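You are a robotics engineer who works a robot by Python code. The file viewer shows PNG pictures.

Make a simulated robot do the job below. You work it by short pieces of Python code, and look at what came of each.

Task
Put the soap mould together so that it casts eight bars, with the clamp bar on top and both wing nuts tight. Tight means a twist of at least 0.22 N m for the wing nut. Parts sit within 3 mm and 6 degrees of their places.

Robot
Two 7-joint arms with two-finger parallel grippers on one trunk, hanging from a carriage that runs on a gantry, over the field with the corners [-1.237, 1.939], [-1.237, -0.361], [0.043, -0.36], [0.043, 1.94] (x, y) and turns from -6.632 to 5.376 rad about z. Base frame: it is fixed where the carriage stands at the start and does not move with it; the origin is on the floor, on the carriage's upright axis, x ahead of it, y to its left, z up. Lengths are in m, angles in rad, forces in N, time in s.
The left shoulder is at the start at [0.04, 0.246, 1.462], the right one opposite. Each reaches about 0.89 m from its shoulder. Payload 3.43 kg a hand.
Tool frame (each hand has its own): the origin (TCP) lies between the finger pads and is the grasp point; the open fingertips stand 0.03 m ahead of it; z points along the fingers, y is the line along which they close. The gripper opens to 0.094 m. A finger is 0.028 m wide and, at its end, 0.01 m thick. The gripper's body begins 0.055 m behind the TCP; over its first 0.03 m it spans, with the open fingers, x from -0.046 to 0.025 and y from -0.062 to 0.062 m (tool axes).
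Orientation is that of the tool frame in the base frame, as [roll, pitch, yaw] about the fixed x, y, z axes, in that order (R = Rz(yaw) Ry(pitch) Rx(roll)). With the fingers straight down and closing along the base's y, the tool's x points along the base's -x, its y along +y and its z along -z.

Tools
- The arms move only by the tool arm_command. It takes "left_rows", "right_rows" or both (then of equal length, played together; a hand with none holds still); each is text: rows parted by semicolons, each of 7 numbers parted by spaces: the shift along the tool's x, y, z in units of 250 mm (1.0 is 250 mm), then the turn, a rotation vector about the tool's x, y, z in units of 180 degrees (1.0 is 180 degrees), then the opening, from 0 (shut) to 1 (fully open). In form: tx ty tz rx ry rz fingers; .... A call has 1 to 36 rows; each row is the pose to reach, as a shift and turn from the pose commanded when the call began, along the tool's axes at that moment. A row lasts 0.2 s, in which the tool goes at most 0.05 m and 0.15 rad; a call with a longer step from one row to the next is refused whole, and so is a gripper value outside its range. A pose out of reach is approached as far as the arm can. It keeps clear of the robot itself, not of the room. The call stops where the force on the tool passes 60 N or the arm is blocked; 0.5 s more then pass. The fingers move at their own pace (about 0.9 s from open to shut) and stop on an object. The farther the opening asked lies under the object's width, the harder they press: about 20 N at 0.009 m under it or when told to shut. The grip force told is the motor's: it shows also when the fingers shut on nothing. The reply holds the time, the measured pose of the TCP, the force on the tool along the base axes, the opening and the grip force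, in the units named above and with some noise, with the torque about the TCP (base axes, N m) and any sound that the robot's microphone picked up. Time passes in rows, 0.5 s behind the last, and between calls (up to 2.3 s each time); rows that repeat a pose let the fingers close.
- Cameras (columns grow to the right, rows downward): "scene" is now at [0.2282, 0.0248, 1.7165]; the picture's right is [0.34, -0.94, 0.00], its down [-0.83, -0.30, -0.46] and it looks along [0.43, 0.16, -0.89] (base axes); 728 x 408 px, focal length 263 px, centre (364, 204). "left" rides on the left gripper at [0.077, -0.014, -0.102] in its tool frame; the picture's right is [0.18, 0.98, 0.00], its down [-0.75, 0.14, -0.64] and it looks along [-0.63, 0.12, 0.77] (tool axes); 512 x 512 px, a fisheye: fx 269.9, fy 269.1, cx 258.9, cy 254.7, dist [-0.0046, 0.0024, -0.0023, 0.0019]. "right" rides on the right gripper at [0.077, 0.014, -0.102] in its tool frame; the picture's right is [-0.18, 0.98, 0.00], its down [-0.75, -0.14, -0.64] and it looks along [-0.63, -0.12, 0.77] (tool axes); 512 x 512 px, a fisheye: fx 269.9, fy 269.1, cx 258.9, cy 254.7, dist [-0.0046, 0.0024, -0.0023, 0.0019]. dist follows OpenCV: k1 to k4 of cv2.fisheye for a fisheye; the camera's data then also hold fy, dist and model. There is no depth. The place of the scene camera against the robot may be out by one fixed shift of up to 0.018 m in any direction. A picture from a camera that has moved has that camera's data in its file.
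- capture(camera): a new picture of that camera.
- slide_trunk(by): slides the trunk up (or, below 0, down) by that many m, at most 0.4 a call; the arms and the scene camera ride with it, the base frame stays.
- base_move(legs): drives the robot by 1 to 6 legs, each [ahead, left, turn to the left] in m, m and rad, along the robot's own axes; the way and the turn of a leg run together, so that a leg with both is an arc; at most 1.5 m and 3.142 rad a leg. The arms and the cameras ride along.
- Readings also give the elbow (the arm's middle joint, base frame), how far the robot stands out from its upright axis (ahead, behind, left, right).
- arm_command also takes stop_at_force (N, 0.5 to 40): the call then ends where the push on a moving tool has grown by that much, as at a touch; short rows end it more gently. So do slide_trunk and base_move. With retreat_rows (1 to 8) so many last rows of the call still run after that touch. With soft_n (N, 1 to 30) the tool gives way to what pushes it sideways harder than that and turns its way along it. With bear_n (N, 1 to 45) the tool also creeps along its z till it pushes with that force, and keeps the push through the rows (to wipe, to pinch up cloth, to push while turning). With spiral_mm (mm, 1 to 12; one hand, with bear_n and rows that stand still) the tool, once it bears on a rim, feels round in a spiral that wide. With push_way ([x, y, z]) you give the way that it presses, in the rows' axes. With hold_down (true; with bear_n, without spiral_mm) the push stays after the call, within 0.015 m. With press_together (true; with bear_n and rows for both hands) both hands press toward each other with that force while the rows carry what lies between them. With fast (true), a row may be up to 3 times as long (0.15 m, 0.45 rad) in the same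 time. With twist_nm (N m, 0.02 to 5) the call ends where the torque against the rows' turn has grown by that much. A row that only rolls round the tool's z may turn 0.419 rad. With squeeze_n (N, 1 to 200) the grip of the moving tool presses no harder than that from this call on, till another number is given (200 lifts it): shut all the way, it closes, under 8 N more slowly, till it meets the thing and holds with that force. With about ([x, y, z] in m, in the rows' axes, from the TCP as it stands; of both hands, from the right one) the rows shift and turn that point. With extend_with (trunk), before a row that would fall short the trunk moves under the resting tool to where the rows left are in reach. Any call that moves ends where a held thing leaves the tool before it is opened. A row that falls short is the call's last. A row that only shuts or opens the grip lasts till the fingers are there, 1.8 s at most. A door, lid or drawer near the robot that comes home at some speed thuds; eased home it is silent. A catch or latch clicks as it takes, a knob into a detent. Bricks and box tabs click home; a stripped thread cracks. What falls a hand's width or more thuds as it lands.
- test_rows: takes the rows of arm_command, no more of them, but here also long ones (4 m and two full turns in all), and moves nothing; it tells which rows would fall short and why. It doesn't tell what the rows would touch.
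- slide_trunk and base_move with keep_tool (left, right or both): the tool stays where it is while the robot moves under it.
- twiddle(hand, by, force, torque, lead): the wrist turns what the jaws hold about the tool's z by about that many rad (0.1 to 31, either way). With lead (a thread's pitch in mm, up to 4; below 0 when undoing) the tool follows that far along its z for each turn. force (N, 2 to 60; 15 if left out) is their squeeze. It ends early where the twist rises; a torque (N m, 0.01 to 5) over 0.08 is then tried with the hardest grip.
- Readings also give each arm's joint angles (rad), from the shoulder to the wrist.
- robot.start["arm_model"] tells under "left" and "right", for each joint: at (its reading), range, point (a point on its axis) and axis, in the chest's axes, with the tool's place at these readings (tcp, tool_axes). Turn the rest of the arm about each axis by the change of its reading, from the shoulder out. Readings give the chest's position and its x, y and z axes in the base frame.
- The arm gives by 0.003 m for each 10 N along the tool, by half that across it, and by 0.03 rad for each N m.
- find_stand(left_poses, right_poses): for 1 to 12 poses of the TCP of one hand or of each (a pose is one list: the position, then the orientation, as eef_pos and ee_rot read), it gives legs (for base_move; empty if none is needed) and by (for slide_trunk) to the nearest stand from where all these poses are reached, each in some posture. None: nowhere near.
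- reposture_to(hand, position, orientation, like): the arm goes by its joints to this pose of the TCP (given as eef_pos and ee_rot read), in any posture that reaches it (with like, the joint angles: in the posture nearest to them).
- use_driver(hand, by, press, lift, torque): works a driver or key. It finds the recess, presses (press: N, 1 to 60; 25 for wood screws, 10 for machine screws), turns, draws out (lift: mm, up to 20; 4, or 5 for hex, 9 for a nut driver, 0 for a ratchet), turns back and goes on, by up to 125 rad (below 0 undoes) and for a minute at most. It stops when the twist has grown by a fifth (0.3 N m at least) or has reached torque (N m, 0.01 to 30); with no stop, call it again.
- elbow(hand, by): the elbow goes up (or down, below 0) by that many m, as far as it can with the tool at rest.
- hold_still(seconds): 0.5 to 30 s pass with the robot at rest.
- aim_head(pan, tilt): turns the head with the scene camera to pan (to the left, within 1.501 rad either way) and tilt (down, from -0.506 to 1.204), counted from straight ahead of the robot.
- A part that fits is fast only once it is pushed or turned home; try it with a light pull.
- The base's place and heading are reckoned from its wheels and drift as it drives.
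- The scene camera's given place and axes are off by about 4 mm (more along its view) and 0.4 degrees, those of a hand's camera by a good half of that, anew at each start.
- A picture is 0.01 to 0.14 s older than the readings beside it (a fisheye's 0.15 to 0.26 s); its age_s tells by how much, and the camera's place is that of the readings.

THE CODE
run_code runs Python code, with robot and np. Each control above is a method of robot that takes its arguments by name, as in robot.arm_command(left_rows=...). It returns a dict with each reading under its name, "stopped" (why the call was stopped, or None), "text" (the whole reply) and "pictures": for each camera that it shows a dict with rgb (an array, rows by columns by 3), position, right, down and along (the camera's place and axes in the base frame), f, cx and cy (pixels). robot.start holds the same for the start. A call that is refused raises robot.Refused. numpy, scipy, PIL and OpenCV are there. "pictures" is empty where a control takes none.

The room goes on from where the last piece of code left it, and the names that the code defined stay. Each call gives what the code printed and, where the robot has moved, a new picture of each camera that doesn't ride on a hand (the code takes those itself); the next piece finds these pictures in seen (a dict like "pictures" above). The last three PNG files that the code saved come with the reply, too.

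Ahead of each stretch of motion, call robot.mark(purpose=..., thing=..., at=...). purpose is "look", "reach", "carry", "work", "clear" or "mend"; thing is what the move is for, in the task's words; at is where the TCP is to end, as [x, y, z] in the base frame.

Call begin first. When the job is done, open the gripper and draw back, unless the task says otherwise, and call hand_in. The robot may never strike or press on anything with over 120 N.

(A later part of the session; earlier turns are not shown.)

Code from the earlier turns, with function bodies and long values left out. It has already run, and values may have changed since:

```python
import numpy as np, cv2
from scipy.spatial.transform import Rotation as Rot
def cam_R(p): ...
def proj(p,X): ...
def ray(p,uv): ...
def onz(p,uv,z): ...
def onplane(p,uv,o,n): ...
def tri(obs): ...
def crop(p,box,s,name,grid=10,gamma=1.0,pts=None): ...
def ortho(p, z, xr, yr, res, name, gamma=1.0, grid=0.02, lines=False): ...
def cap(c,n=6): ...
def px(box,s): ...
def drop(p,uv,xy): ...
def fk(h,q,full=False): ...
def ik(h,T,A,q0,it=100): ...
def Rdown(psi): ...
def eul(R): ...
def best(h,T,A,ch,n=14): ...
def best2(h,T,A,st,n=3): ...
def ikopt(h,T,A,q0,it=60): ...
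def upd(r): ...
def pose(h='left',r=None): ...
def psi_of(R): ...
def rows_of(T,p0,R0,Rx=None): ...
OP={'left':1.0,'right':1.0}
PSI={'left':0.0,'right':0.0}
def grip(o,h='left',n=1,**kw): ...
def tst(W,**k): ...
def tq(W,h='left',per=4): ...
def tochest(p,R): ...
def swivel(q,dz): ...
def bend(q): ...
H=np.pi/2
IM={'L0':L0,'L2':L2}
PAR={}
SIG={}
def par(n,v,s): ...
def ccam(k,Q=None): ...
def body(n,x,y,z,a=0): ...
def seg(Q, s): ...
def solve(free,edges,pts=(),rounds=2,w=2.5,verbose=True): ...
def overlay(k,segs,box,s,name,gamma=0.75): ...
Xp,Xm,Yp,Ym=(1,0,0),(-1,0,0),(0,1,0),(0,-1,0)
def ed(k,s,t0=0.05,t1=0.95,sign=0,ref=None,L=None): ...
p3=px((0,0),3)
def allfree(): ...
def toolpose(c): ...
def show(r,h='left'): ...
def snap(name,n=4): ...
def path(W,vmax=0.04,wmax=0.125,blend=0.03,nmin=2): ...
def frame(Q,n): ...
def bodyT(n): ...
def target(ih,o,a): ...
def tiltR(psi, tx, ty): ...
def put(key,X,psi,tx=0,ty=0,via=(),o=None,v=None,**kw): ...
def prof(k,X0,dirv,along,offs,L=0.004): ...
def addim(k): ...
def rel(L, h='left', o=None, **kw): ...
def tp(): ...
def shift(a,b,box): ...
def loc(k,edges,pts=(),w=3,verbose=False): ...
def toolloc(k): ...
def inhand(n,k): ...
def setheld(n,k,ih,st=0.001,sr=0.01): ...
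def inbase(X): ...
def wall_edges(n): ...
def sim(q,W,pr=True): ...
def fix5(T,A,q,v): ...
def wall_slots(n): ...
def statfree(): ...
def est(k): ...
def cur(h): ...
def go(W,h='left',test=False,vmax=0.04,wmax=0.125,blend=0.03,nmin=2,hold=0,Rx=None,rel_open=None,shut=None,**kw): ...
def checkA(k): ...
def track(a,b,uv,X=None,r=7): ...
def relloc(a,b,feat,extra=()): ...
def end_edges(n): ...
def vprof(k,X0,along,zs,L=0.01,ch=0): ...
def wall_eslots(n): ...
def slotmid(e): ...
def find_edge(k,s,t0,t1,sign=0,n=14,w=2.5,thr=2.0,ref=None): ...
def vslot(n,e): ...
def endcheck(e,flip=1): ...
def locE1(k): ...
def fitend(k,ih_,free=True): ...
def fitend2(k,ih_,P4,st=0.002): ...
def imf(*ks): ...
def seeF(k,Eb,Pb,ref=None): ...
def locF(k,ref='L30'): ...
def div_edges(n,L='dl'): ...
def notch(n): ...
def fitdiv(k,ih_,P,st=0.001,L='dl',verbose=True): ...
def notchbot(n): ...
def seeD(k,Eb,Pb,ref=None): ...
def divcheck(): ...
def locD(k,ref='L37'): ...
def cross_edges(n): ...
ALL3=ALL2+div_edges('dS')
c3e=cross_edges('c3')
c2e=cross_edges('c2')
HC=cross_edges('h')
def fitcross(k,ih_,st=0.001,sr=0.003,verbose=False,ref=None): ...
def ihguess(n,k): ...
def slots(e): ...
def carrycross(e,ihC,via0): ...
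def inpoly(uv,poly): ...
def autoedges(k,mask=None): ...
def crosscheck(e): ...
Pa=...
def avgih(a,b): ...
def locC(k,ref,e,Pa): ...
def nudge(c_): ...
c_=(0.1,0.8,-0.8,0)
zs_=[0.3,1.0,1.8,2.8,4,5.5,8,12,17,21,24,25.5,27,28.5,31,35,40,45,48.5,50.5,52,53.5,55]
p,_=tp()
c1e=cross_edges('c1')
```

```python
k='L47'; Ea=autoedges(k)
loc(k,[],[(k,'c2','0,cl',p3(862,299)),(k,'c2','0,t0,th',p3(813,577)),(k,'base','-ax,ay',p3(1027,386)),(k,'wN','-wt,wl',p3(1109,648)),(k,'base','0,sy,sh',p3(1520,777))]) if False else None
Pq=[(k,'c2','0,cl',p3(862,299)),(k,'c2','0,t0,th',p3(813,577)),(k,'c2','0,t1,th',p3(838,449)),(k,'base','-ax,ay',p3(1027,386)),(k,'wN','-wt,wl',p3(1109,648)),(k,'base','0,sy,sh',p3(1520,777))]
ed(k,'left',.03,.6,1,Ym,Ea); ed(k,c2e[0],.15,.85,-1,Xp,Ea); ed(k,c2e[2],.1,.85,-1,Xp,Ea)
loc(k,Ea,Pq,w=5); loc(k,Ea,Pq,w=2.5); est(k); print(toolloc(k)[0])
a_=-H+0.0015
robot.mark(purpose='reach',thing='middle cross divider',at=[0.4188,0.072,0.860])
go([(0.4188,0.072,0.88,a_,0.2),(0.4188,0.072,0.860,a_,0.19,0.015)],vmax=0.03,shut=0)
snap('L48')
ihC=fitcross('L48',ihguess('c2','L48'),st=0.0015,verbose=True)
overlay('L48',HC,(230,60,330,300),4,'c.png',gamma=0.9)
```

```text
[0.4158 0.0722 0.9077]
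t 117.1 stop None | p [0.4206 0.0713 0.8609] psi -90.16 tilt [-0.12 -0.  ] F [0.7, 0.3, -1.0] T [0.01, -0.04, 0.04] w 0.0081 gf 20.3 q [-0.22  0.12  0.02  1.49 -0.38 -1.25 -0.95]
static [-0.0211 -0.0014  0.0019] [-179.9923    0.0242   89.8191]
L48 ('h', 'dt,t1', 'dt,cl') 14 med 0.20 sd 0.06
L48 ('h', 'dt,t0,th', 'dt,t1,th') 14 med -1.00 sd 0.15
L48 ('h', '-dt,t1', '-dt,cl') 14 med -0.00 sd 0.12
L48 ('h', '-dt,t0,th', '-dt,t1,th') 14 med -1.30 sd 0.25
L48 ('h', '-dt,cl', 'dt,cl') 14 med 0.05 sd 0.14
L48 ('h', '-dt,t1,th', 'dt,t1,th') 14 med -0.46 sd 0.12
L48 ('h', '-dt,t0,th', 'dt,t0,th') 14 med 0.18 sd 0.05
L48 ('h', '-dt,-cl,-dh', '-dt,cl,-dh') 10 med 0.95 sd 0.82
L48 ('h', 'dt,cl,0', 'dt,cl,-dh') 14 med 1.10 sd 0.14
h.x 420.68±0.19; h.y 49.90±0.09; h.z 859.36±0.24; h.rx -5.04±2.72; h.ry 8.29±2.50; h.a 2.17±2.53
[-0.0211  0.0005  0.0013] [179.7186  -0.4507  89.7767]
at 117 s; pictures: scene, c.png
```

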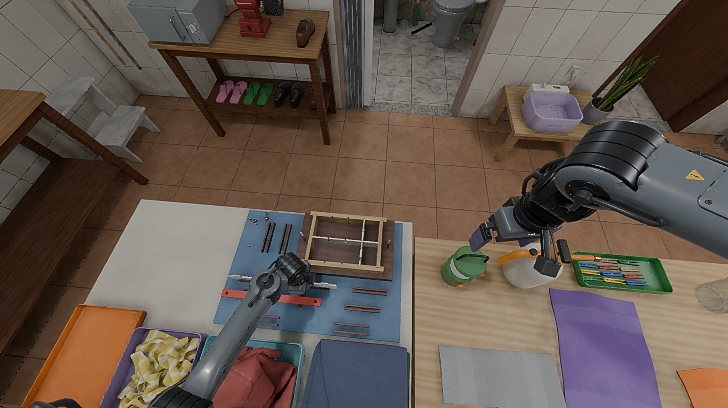

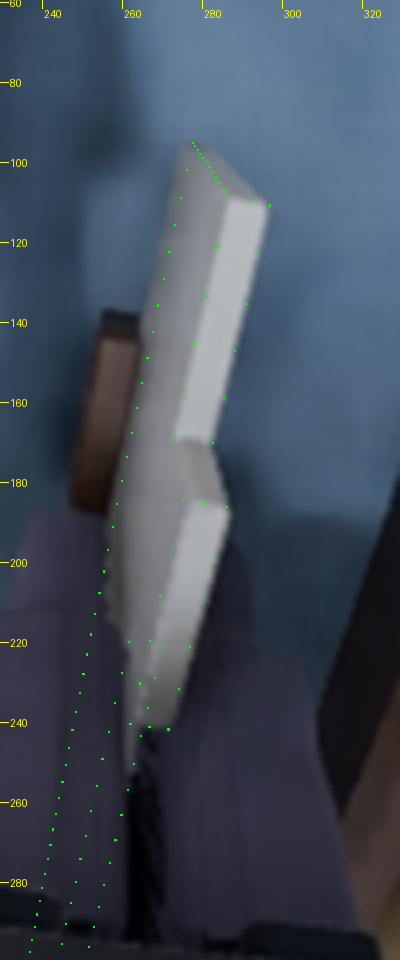

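```python
def fitcross(k,ih_,st=0.001,sr=0.003,verbose=False,sl=0.03,w=3):
    fr=setheld('h',k,ih_,st=st,sr=sr); SIG['h.ry']=(PAR['h.ry'],sl)
    f=frame(PAR,'h'); X=tuple(f(1,0)-f(0,0)); Y=tuple(f(0,1)-f(0,0)); Eh=[]
    ed(k,HC[0],.1,.9,-1,X,Eh); ed(k,HC[1],.15,.9,-1,X,Eh); ed(k,HC[5],.1,.9,1,X,Eh); ed(k,HC[6],.45,.9,1,X,Eh); ed(k,HC[10],.3,.7,-1,Y,Eh); ed(k,HC[12],.3,.7,-1,Y,Eh); ed(k,HC[13],.55,.7,1,Y,Eh); ed(k,HC[15],.66,.95,1,X,Eh)
    ed(k,('h','dt,cl,0','dt,cl,-dh'),.1,.5,-1,X,Eh)
    solve(fr,Eh,[],rounds=3,w=w,verbose=verbose)
    o=inhand('h',k); print(o[0],np.degrees(Rot.from_matrix(o[1]).as_euler('xyz'))); return o
ihC=fitcross('L48',ihC,verbose=True,w=4)
ihm=(np.array([ihC[0][0],0.0003,ihC[0][2]]),Rot.from_euler('xyz',np.radians([179.8,-0.8,90.03])).as_matrix())
A=carrycross(0,ihm,[(0.422,0.071,0.95,-H+0.04,0),(0.44,0.055,0.972,-H+0.3,0)])
A['via'][-2]=A['via'][-2][:2]+(0.968,)+A['via'][-2][3:]
robot.mark(purpose='carry',thing='middle cross divider',at=[0.551,-0.0493,0.891])
put(**A)
snap('L49'); setheld('h','L49',ihC)
overlay('L49',ALL3+HC,(0,0,512,300),3,'a.png')
overlay('L49',HC,(230,60,330,300),4,'c.png',gamma=0.9)
```

```text
L48 ('h', 'dt,t1', 'dt,cl') 14 med 0.10 sd 0.09
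L48 ('h', 'dt,t0,th', 'dt,t1,th') 14 med -0.01 sd 0.14
L48 ('h', '-dt,t1', '-dt,cl') 14 med -0.05 sd 0.16
L48 ('h', '-dt,t0,th', '-dt,t1,th') 14 med -0.21 sd 0.26
L48 ('h', '-dt,cl', 'dt,cl') 14 med -0.10 sd 0.14
L48 ('h', '-dt,t1,th', 'dt,t1,th') 14 med -0.15 sd 0.17
L48 ('h', '-dt,t0,th', 'dt,t0,th') 14 med 0.10 sd 0.08
L48 ('h', '-dt,-cl,-dh', '-dt,cl,-dh') 13 med -0.30 sd 0.76
L48 ('h', 'dt,cl,0', 'dt,cl,-dh') 14 med 0.29 sd 0.17
h.x 420.85±0.13; h.y 49.81±0.08; h.z 859.38±0.24; h.rx -8.55±2.46; h.ry 32.39±2.54; h.a 4.23±2.01
[-0.0212  0.0007  0.0013] [179.5176  -1.8315  89.6585]
target [ 0.573  -0.0491  0.8886] -0.01884253989244382 notch [ 0.5731 -0.0494  0.8886] [-0.0213 -0.0004  0.0513]
t 121.2 stop None | p [ 0.5517 -0.0478  0.9439] psi -0.20 tilt [ 0.02 -0.23] F [0.5, -0.2, -0.3] T [-0.03, 0.0, -0.02] w 0.0081 gf 19.5 q [ 0.18 -0.05 -0.15  1.3   0.27 -1.48  0.14]
   key at [ 0.573  -0.0485  0.8926] err mm [ 0.04  0.65 -0.01] dpsi -0.21
at 121 s; pictures: scene, a.png, c.png
```

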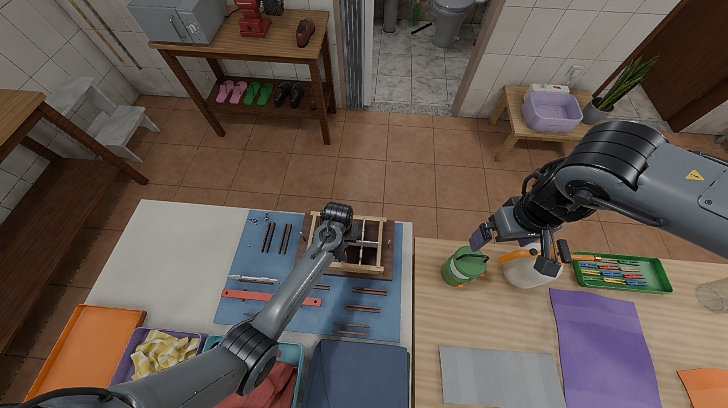

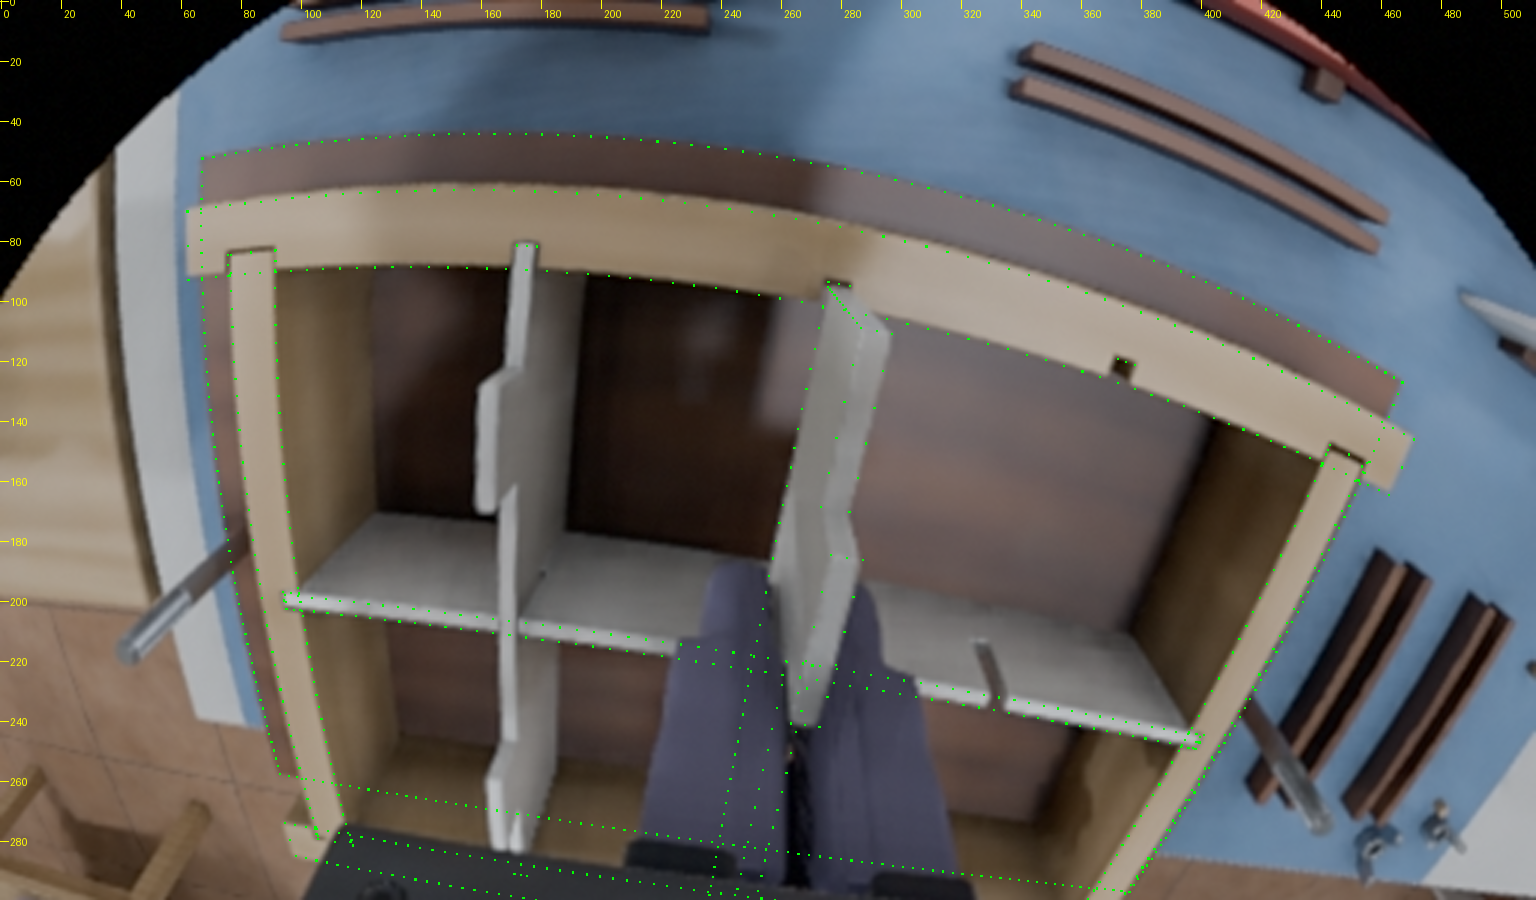

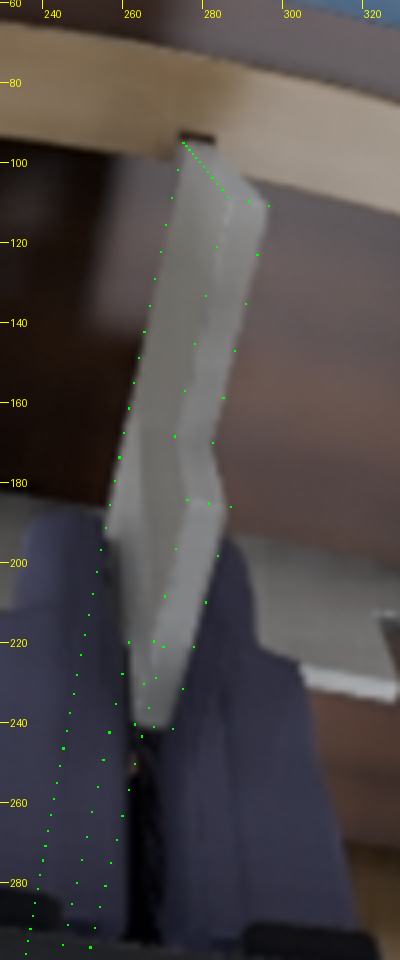

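```python
k='L49'; Ea=autoedges(k); ed(k,'near',.05,.95,0,None,Ea)
pq=px((230,60),4)
Pa=[(k,'wN','wt-sd/2,sp',p3(1123,369)),(k,'wN','wt-sd,0',pq(198,133)),(k,'dS','0,sp',p3(997,702))]
def refit(k,Ea,Pa):
    for n in ('wF','wN','eL','eR','dS'):
        for a,s_ in (('x',0.0003),('y',0.0003),('a',0.0015)): SIG[n+'.'+a]=(PAR[n+'.'+a],s_)
    solve(imf(k)+[n+'.'+a for n in ('wF','wN','eL','eR','dS') for a in 'xya'],Ea,Pa,rounds=3,w=3.5,verbose=False)
refit(k,Ea,Pa)
ihp=(ihC[0],Rot.from_euler('xyz',np.radians([179.6,-1.4,89.9])).as_matrix())
ihC=fitcross(k,ihp,st=0.0005,sr=0.002,verbose=True,w=2.5); crosscheck(0)
overlay(k,ALL3+HC,(245,65,325,145),10,'b.png')
overlay(k,HC,(240,80,320,260),6,'c.png',gamma=0.6)
```

```text
wF.x 663.30±0.30; wF.y -49.47±0.23; wF.a 3142.77±1.50; wN.x 482.45±0.14; wN.y -49.12±0.17; wN.a 1.24±0.90; eL.x 573.23±0.30; eL.y 73.08±0.20; eL.a 2.29±1.34; eR.x 572.36±0.30; eR.y -171.21±0.18; eR.a 3138.34±1.27; dS.x 572.94±0.15; dS.y -49.37±0.23; dS.a -2.84±1.01
L49 ('h', 'dt,t1', 'dt,cl') 14 med 0.10 sd 0.18
L49 ('h', 'dt,t0,th', 'dt,t1,th') 14 med 0.20 sd 0.13
L49 ('h', '-dt,t1', '-dt,cl') 13 med -0.60 sd 0.62
L49 ('h', '-dt,t0,th', '-dt,t1,th') 14 med -0.30 sd 0.35
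L49 ('h', '-dt,t1,th', 'dt,t1,th') 14 med -0.36 sd 0.18
L49 ('h', '-dt,t0,th', 'dt,t0,th') 14 med 0.20 sd 0.06
L49 ('h', '-dt,-cl,-dh', '-dt,cl,-dh') 14 med -0.01 sd 0.26
L49 ('h', 'dt,cl,0', 'dt,cl,-dh') 14 med 0.18 sd 0.22
h.x 573.03±0.12; h.y -47.24±0.11; h.z 942.62±0.24; h.rx -9.18±1.81; h.ry 30.26±2.00; h.a 1569.73±1.61
[-0.0212  0.0003  0.0013] [179.501   -1.5244  89.9119]
near [1.37 0.42 3.21] far [-0.14  0.65  4.8 ] notch [ 0.32  1.37 29.  ] | yaw err 0.08 tilt [-0.52  1.73]
at 121 s; pictures: b.png, c.png
```

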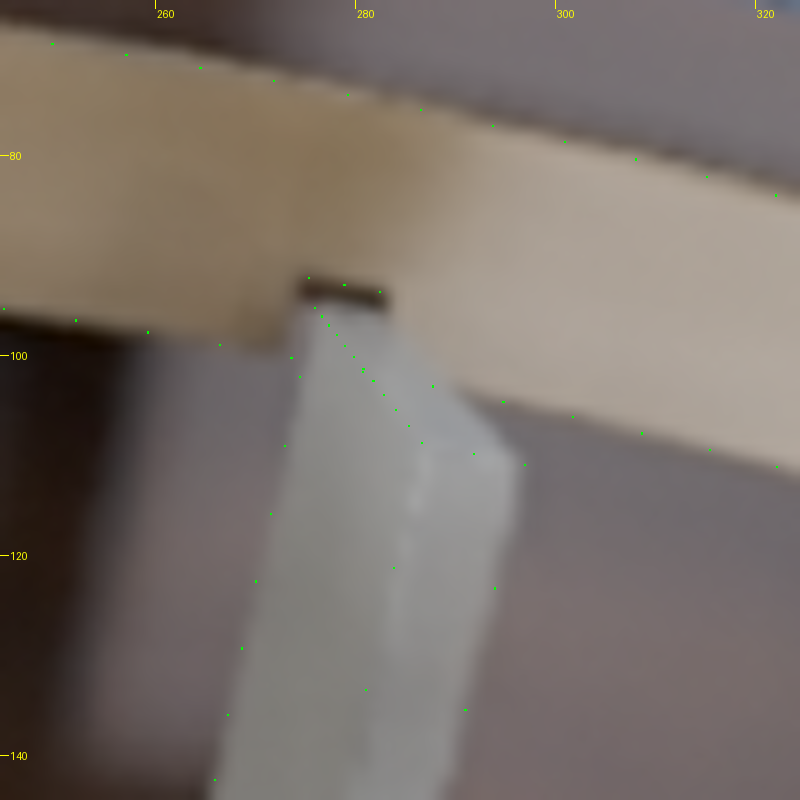

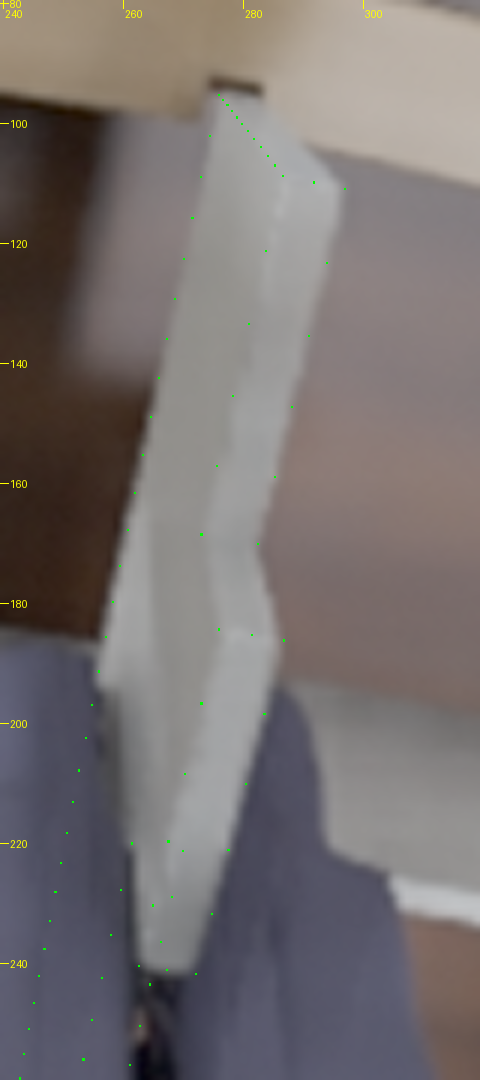

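```python
def rel6(L,**kw):
    # cumulative (dx,dy,dz mm; rx,ry,rz deg) in base axes, from the commanded pose
    R=tp()[1]; out=[]
    for w in L:
        d=R.T@np.array(w[:3])*1e-3/0.25; rv=R.T@np.array(w[3:6])/180
        out.append('%.6f %.6f %.6f %.6f %.6f %.6f %.4f'%(*d,*rv,OP['left']))
    r=upd(robot.arm_command(left_rows='; '.join(out),**kw)); PSI['left']+=np.radians(w[5]); show(r); return r
c_=np.array((-0.4,-1.95,-1.3,1.7,0,0)); rel6([0.6*c_,c_,c_,c_])
snap('L50'); locC('L50','L49',0,Pa)
overlay('L50',ALL3+HC,(245,65,325,145),10,'b.png')
```

```text
t 122.1 stop None | p [ 0.552  -0.0497  0.9438] psi 0.29 tilt [-0.13  1.67] F [-0.5, 0.8, -0.3] T [0.03, 0.01, -0.01] w 0.0081 gf 20.4 q [ 0.19 -0.04 -0.2   1.28  0.29 -1.49  0.17]

moved [ 0.6822 -2.3596 -0.4172] [1.8551 0.1411 0.4721]
near [ 1.93 -0.79  2.94] far [0.42 0.82 4.12] notch [ 0.94  0.04 28.53] | yaw err 0.53 tilt [-0.39 -0.12]
at 122 s; pictures: scene, b.png
```

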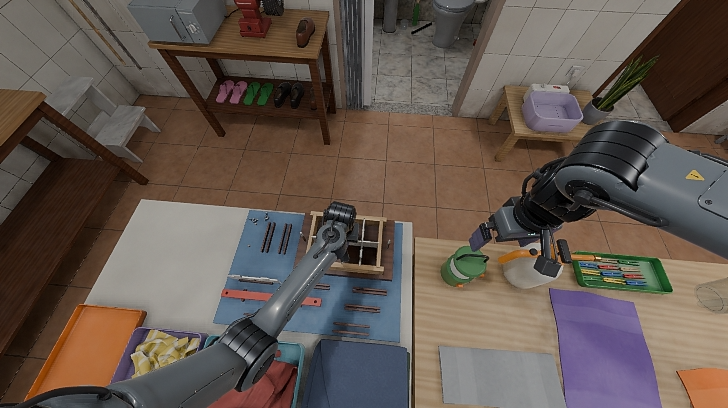

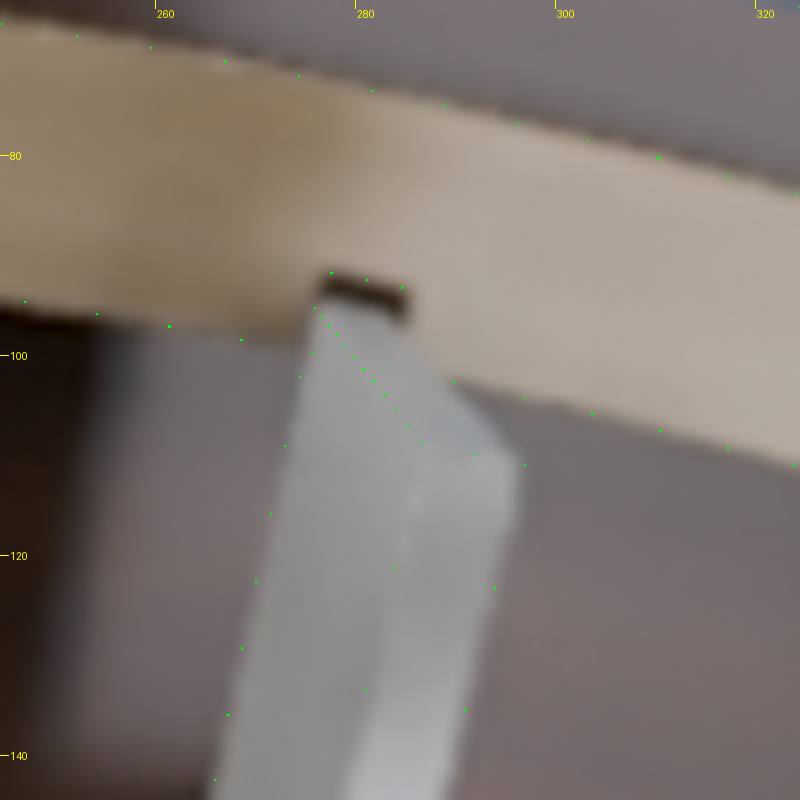

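```python
c_=np.array((-0.7,0.15,-1.5,0,0,-0.5)); rel6([c_,c_,c_,c_])
snap('L51'); locC('L51','L49',0,Pa)
```

```text
t 123.0 stop None | p [ 0.5508 -0.0507  0.9414] psi -0.16 tilt [-0.16  1.64] F [-0.2, -0.4, -0.1] T [0.0, 0.02, -0.01] w 0.0081 gf 19.9 q [ 0.19 -0.04 -0.19  1.28  0.29 -1.48  0.16]

moved [-0.8116 -2.3071 -2.8999] [ 1.8383  0.2073 -0.0398]
near [ 0.37 -0.17  0.54] far [-1.13 -0.11  1.49] notch [-0.59 -0.1  26.02] | yaw err 0.02 tilt [-0.32 -0.1 ]
at 123 s; pictures: scene
```

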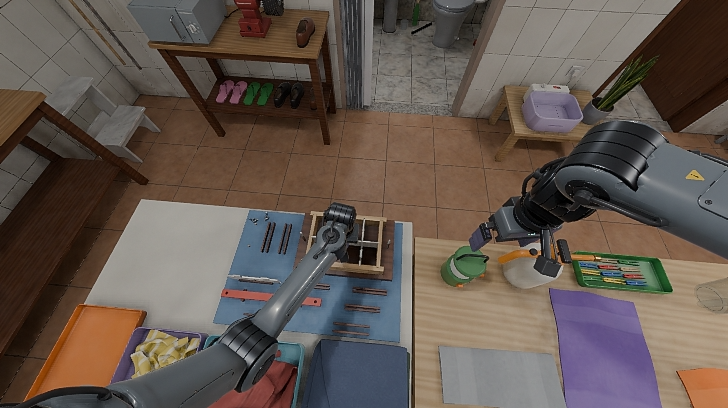

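```python
zs_=[0.5,1.2,2,3,4.5,7,11,16,20.5,24,25.5,27,28.5,31,35,40,45,48.5,50.5,52,53.5,55]
rel6([(0.3,0.1,-z,0,0,0) for z in zs_],stop_at_force=5)
```

```text
t 128.0 stop stopped in row 22 (left hand): the force on the tool changed by as much as was asked; the commanded pose now lies on the row's line, as far along as the tool got | p [ 0.5512 -0.0495  0.8899] psi -0.56 tilt [0.03 1.62] F [0.6, 0.6, 0.8] T [0.0, -0.07, 0.0] w 0.0081 gf 19.9 q [ 0.23 -0.07 -0.14  1.08  0.25 -1.32  0.16]
    ["stopped in row 22 (left hand): the force on the tool changed by as much as was asked; the commanded pose now lies on the row's line, as far along as the tool got"]
at 128 s; pictures: scene
```

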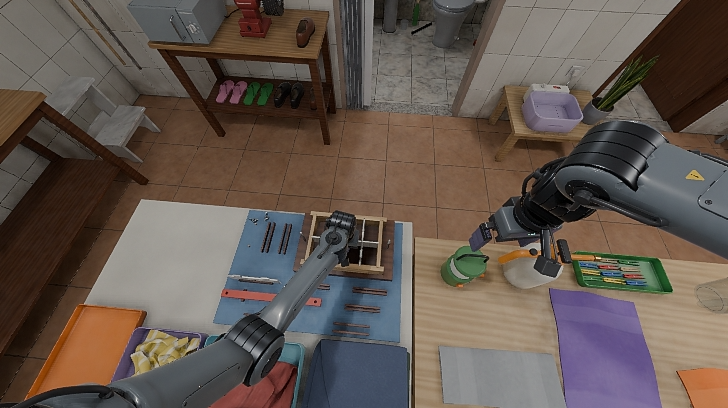

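```python
import inspect
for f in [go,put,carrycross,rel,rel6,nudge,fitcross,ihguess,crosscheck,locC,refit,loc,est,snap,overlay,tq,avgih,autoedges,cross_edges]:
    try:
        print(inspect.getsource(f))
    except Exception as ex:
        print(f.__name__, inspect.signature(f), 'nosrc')
print(PAR)
print(tp(),OP,PSI)
print(c1e,c2e,c3e,HC)
```

```text
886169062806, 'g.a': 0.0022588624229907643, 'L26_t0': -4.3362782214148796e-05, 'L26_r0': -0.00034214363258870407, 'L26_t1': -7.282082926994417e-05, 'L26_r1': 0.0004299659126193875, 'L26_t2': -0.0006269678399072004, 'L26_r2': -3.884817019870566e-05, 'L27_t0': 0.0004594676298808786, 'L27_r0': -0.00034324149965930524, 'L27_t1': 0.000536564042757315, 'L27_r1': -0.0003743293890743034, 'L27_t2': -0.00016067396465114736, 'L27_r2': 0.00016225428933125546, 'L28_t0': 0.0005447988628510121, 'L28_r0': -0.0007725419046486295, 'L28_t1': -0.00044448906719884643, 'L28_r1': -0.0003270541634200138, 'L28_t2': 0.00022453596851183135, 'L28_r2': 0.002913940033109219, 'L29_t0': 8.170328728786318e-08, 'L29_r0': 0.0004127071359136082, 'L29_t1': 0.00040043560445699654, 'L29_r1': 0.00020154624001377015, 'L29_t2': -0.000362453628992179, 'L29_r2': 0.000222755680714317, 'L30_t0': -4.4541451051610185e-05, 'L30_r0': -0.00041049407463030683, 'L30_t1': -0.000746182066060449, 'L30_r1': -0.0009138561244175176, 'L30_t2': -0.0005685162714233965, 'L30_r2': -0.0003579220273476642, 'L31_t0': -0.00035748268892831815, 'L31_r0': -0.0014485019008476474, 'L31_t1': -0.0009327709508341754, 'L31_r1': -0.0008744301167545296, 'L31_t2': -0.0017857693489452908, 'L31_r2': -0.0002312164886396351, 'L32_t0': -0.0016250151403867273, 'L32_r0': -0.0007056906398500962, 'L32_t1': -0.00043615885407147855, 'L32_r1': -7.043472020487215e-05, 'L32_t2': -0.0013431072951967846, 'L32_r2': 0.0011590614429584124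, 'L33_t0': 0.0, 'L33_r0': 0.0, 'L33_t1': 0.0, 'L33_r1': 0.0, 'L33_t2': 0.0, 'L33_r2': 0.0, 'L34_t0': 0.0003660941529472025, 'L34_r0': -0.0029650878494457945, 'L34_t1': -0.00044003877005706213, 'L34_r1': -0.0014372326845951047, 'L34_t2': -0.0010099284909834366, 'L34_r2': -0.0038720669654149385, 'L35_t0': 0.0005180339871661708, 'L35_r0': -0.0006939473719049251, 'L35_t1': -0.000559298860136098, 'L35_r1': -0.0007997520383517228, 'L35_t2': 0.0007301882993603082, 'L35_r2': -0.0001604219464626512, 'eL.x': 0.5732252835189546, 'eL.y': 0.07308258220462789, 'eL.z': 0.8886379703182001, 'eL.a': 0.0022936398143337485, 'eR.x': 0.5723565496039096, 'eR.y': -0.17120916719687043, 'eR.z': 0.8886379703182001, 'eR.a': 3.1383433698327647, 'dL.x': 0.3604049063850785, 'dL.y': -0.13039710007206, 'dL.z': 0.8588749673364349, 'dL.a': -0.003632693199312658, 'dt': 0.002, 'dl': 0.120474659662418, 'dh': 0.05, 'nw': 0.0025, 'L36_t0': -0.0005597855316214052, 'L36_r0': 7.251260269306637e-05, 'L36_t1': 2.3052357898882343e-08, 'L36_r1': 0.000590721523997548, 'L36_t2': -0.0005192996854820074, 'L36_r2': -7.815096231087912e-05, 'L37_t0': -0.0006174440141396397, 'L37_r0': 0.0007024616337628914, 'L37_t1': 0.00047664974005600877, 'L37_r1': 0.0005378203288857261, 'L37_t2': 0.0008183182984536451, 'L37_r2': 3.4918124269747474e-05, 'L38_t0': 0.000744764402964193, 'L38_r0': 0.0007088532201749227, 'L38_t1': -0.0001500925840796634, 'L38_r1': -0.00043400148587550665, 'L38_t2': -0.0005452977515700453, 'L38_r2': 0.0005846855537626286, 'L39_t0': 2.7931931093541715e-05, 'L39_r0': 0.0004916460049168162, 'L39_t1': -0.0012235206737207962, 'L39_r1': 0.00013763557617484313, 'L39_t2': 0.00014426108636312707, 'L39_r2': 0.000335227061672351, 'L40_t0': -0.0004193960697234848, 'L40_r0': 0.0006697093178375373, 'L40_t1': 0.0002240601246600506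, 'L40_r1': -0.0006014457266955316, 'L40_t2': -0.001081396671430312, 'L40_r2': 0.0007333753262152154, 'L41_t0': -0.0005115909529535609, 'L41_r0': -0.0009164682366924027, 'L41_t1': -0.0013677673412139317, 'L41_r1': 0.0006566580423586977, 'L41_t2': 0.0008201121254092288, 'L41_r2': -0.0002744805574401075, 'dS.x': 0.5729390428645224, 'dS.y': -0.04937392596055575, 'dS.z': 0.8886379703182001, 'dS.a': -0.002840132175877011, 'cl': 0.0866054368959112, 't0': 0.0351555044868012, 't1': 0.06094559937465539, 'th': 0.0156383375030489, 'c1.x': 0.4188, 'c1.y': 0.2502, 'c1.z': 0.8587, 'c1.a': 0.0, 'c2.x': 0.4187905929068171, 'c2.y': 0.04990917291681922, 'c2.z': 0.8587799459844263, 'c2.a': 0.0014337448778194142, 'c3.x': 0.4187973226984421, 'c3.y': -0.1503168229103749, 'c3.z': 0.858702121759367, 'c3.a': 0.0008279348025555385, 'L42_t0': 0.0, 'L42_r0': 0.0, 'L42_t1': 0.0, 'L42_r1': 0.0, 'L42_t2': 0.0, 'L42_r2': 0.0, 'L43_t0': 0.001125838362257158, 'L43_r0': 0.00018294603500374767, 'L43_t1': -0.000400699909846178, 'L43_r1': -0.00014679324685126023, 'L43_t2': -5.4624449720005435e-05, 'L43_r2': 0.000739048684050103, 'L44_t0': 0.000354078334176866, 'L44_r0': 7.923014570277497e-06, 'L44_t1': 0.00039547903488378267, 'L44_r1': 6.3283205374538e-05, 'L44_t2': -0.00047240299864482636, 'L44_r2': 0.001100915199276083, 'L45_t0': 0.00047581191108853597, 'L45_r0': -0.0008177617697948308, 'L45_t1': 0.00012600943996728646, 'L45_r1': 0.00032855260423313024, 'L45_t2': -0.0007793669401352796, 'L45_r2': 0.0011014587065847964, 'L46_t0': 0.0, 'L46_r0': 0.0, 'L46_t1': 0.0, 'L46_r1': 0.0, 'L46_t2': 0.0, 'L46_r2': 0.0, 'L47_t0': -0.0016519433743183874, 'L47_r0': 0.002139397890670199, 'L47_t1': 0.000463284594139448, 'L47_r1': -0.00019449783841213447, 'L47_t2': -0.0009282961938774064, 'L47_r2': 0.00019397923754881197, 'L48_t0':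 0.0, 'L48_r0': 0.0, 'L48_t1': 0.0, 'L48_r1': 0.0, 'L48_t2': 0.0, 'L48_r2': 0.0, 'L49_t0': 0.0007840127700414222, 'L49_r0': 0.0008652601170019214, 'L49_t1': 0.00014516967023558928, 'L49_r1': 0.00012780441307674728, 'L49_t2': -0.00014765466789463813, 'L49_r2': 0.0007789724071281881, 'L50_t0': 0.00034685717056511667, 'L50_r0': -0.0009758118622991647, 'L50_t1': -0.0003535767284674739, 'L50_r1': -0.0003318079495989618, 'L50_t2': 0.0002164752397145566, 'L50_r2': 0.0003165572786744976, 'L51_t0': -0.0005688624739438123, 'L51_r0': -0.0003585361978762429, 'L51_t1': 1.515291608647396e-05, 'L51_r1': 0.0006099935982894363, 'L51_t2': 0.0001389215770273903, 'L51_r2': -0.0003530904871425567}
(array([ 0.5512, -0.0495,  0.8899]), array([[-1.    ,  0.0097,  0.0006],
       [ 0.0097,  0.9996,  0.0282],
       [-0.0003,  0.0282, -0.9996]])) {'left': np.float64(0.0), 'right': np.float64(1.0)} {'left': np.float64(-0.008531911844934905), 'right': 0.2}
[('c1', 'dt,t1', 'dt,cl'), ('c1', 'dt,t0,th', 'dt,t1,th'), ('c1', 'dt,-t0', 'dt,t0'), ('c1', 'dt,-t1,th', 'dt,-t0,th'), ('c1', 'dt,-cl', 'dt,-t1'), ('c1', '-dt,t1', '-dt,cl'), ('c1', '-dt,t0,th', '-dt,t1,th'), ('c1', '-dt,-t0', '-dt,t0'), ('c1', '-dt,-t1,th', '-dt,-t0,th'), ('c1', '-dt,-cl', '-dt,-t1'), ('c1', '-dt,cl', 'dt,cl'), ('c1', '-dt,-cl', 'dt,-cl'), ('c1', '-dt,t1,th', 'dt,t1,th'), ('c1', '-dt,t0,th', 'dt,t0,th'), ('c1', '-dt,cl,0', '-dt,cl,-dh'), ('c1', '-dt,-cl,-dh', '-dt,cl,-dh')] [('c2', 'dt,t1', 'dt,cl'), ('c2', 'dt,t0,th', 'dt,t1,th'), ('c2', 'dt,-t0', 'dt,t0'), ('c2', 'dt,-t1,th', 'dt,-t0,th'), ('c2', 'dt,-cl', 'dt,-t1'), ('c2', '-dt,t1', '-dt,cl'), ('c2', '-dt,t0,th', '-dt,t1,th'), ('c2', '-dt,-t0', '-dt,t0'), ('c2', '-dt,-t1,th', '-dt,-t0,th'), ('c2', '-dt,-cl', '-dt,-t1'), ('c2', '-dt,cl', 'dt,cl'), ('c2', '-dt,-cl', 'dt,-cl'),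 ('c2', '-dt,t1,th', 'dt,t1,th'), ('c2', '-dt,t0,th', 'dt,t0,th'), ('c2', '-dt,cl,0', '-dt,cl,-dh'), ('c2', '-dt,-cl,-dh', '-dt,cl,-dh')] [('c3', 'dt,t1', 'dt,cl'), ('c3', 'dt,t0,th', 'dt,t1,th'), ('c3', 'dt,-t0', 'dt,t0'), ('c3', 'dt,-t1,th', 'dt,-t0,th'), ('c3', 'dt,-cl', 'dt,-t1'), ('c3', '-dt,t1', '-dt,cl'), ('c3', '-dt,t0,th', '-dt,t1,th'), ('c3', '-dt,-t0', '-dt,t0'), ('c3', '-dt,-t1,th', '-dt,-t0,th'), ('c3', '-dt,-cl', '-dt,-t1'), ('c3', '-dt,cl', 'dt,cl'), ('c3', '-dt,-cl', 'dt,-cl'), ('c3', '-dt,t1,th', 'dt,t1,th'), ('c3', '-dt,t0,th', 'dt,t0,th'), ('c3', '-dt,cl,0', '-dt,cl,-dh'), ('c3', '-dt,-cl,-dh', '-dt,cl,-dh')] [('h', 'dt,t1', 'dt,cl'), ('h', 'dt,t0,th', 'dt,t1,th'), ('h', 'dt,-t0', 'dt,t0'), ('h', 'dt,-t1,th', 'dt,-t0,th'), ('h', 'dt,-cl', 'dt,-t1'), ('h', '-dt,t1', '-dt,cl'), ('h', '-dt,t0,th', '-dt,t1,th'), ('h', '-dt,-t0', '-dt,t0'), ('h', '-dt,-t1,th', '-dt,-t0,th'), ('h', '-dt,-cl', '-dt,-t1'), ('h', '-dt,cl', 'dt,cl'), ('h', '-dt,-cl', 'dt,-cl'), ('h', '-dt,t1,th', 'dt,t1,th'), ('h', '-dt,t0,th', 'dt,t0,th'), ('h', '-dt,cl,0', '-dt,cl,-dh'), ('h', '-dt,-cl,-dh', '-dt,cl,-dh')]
at 128 s; pictures: none, as the robot has not moved
```

```python
import inspect
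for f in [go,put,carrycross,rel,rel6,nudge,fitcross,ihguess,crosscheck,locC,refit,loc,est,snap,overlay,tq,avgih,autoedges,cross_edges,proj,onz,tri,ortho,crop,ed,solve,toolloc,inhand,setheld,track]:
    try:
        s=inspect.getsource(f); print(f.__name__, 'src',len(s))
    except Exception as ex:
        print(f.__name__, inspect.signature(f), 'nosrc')
print({k:round(float(v),4) for k,v in PAR.items() if not (k[0]=='L' and k[1].isdigit())})
```

```text
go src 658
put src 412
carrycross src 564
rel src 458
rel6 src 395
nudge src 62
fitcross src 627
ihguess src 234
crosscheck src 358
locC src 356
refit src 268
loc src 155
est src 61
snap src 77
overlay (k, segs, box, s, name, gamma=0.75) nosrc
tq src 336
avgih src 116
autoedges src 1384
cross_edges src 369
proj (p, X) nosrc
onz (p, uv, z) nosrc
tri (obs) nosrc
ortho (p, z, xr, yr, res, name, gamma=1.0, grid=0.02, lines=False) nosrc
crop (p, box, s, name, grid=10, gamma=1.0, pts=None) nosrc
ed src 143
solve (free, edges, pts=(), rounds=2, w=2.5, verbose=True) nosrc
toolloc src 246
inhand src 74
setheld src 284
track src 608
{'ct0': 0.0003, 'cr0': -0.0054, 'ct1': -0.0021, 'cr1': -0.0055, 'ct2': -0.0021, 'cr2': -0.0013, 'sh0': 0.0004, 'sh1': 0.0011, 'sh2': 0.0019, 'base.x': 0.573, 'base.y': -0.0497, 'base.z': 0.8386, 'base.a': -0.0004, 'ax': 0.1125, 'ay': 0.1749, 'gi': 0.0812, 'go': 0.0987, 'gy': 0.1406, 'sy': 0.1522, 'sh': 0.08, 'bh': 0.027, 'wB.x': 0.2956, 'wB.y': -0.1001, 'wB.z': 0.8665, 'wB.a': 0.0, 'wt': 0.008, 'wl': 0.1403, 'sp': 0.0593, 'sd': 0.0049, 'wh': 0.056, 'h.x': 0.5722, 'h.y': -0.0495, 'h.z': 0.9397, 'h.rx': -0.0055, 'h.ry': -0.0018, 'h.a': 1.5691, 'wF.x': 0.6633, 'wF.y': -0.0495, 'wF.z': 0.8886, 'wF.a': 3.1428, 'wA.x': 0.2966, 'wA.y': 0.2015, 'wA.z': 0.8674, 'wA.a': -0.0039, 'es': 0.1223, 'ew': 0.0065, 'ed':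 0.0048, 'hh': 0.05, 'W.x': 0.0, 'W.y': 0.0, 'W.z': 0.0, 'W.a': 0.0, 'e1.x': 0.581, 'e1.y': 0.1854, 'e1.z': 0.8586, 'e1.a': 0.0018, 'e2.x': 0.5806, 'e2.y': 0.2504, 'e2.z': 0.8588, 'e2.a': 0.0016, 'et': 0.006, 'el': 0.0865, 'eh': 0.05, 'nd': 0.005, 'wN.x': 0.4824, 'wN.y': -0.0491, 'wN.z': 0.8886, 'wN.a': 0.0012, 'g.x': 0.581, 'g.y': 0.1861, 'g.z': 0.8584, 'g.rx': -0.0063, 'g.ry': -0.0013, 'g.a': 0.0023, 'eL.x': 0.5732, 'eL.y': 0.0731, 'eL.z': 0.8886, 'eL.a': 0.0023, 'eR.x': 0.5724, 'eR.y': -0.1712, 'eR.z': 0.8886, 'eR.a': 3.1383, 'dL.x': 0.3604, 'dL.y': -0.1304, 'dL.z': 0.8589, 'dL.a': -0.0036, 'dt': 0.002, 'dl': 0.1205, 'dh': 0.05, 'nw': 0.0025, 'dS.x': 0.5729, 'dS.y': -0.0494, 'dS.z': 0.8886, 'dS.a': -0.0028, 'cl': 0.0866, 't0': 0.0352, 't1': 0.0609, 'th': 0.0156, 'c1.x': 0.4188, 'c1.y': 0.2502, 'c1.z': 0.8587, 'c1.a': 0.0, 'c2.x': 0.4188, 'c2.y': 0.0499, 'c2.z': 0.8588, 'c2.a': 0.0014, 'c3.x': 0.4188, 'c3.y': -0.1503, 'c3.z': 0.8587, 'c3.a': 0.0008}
at 128 s; pictures: none, as the robot has not moved
```

```python
from PIL import Image
for k in ['L47','L48','L49']:
    Image.fromarray(IM[k]['rgb']).resize((900,900),Image.LANCZOS).save(k+'_v.png'); print(k,toolloc(k)[0])
```

```text
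Traceback (most recent call last):
  File "code105", line 3, in <module>
    Image.fromarray(IM[k]['rgb']).resize((900,900),Image.LANCZOS).save(k+'_v.png'); print(k,toolloc(k)[0])
    ~~~~~~~~~~~~~~~^^^^^^^^^^^^^^
TypeError: Cannot handle this data type: (1, 1, 3), <f4
at 128 s; pictures: none, as the robot has not moved
```

```python
def view(k,s=900):
    Image.fromarray(np.clip(IM[k]['rgb'],0,255).astype(np.uint8)).resize((s,s),Image.LANCZOS).save(k+'_v.png'); print(k,toolloc(k)[0])
for k in ['L47','L48','L49']: view(k)
W=[(0.5512,-0.0495,0.955,0.0,0.19,0.025),(0.50,0.10,0.965,-0.75,0.25),(0.425,0.255,0.94,-H+0.05,0.3),(0.4188,0.272,0.91,-H,0.3,0.02)]
T=go(W,test=True,rel_open=0.19,hold=1)
T=go(W+[(0.4188,0.272,0.86,-H,0.3,0.02)],test=True,rel_open=0.19)
```

```text
L47 [0.4158 0.0722 0.9077]
L48 [0.4202 0.071  0.8607]
L49 [ 0.5519 -0.0475  0.9439]
20 rows: every row is in reach
21 rows: every row is in reach
at 128 s; pictures: scene, L47_v.png, L48_v.png, L49_v.png
```

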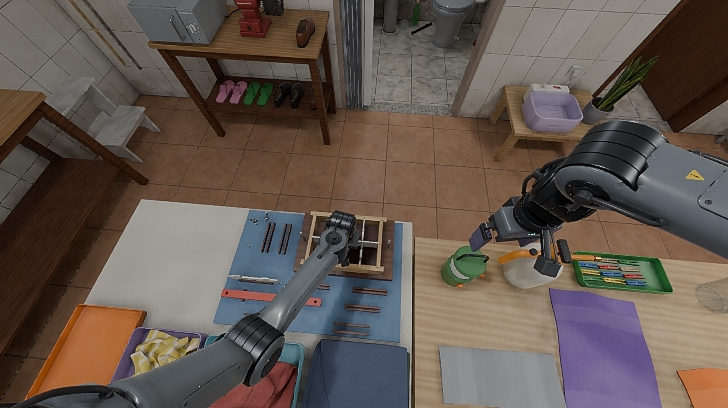

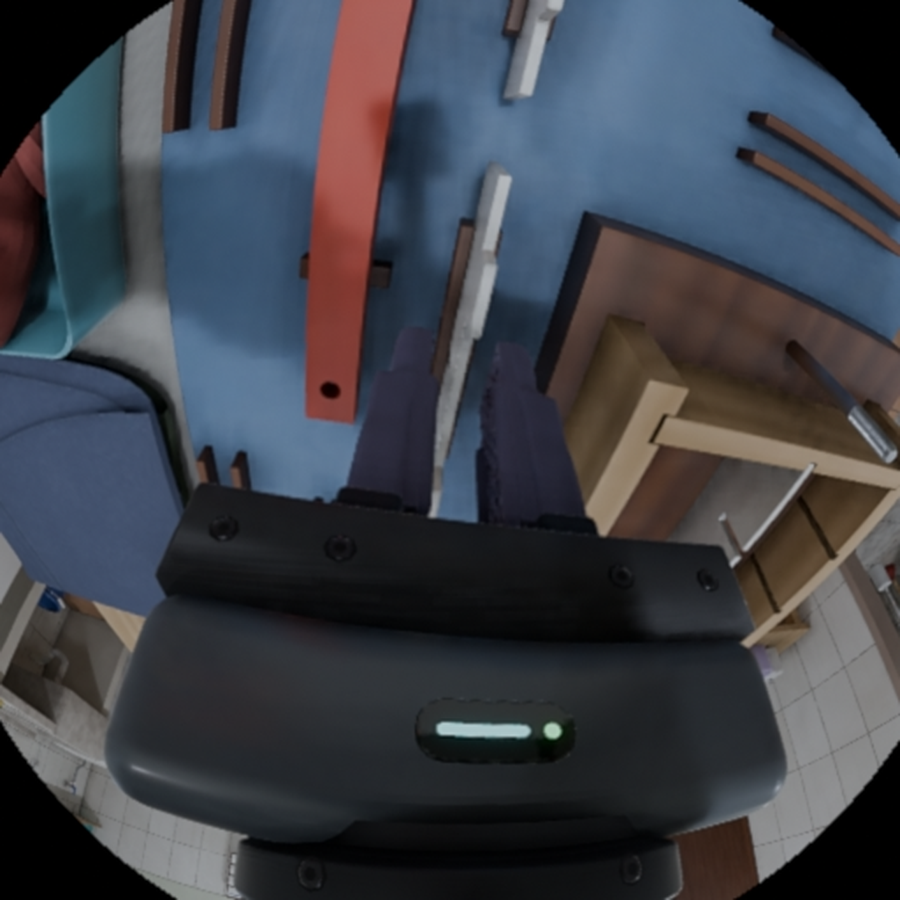

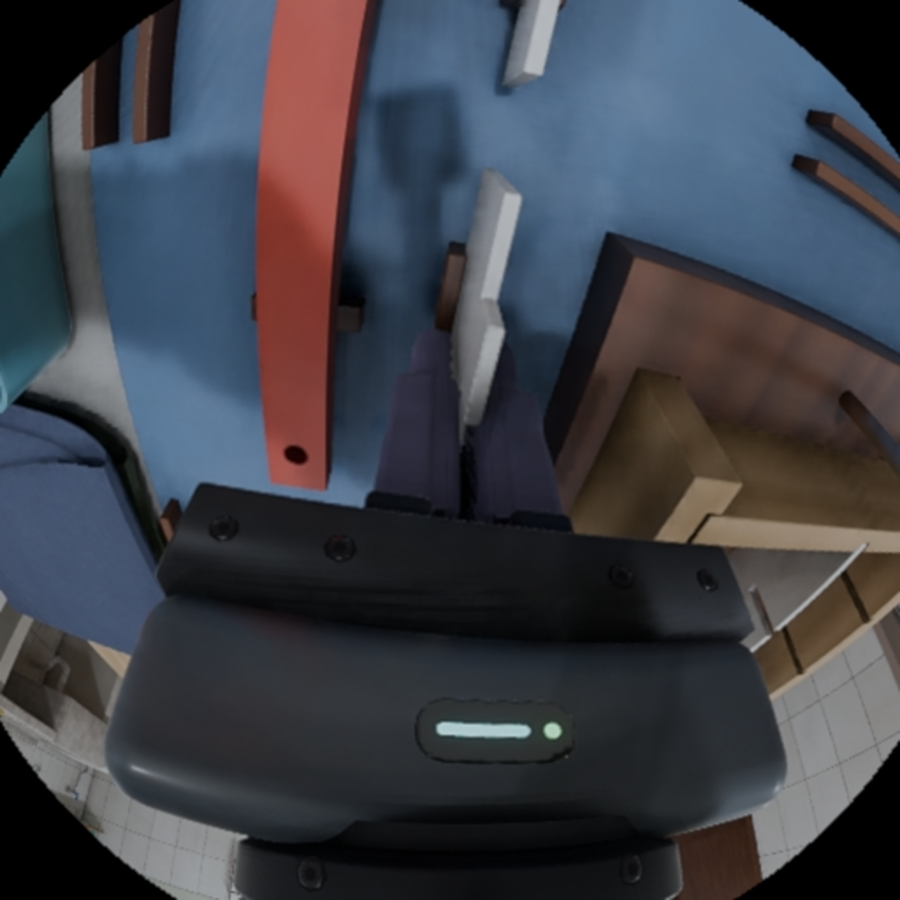

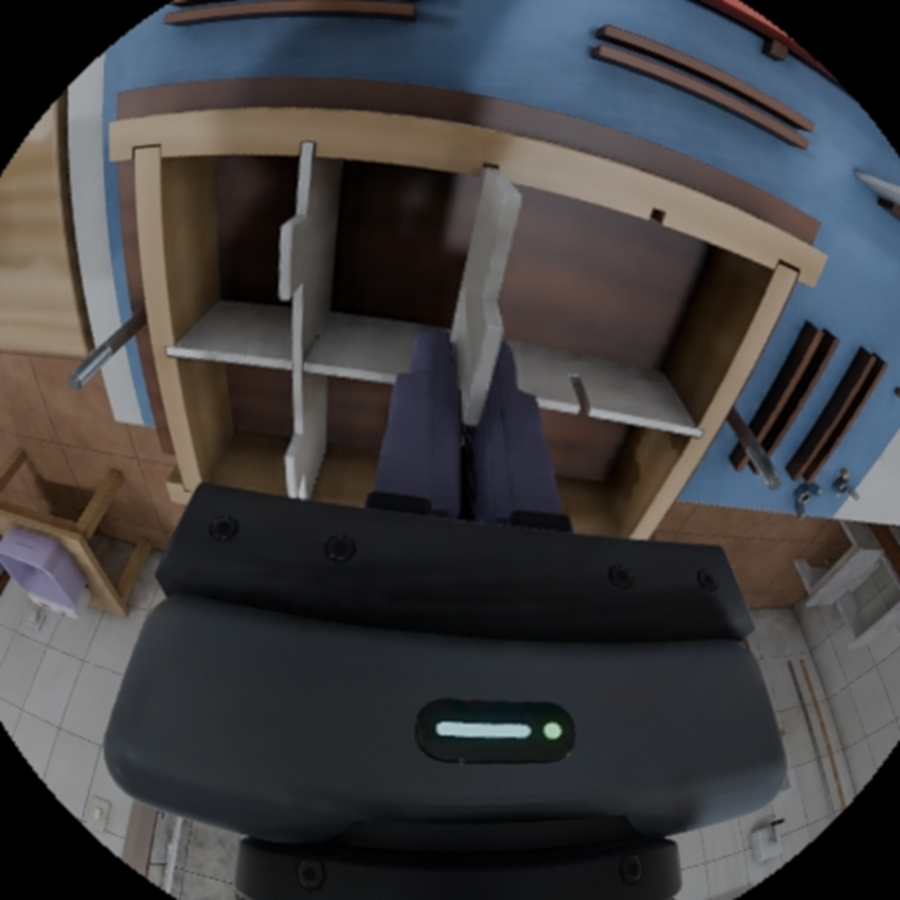

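```python
robot.mark(purpose='reach',thing='last cross divider',at=[0.4188,0.272,0.86])
W=[(0.5512,-0.0495,0.958,0.0,0.19,0.025),(0.50,0.10,0.965,-0.75,0.19),(0.423,0.258,0.94,-H+0.04,0.19),(0.4188,0.272,0.91,-H,0.19,0.02)]
r=go(W,rel_open=0.19,hold=1)
snap('L52'); view('L52')
print(tp())
overlay('L52',c1e,(200,40,360,300),4,'o.png')
```

```text
t 132.8 stop None | p [0.4187 0.272  0.9104] psi -90.08 tilt [-0.01 -0.29] F [-0.4, 0.4, 0.0] T [0.03, -0.05, -0.01] w 0.0181 gf 0.0 q [-0.18  0.01  0.76  1.55 -0.75 -1.37 -1.32]
L52 [0.4185 0.2719 0.9106]
(array([0.4187, 0.272 , 0.9104]), array([[ 0.0013,  1.    , -0.0001],
       [ 1.    , -0.0013, -0.0051],
       [-0.0051, -0.0001, -1.    ]]))
at 133 s; pictures: scene, L52_v.png, o.png
```

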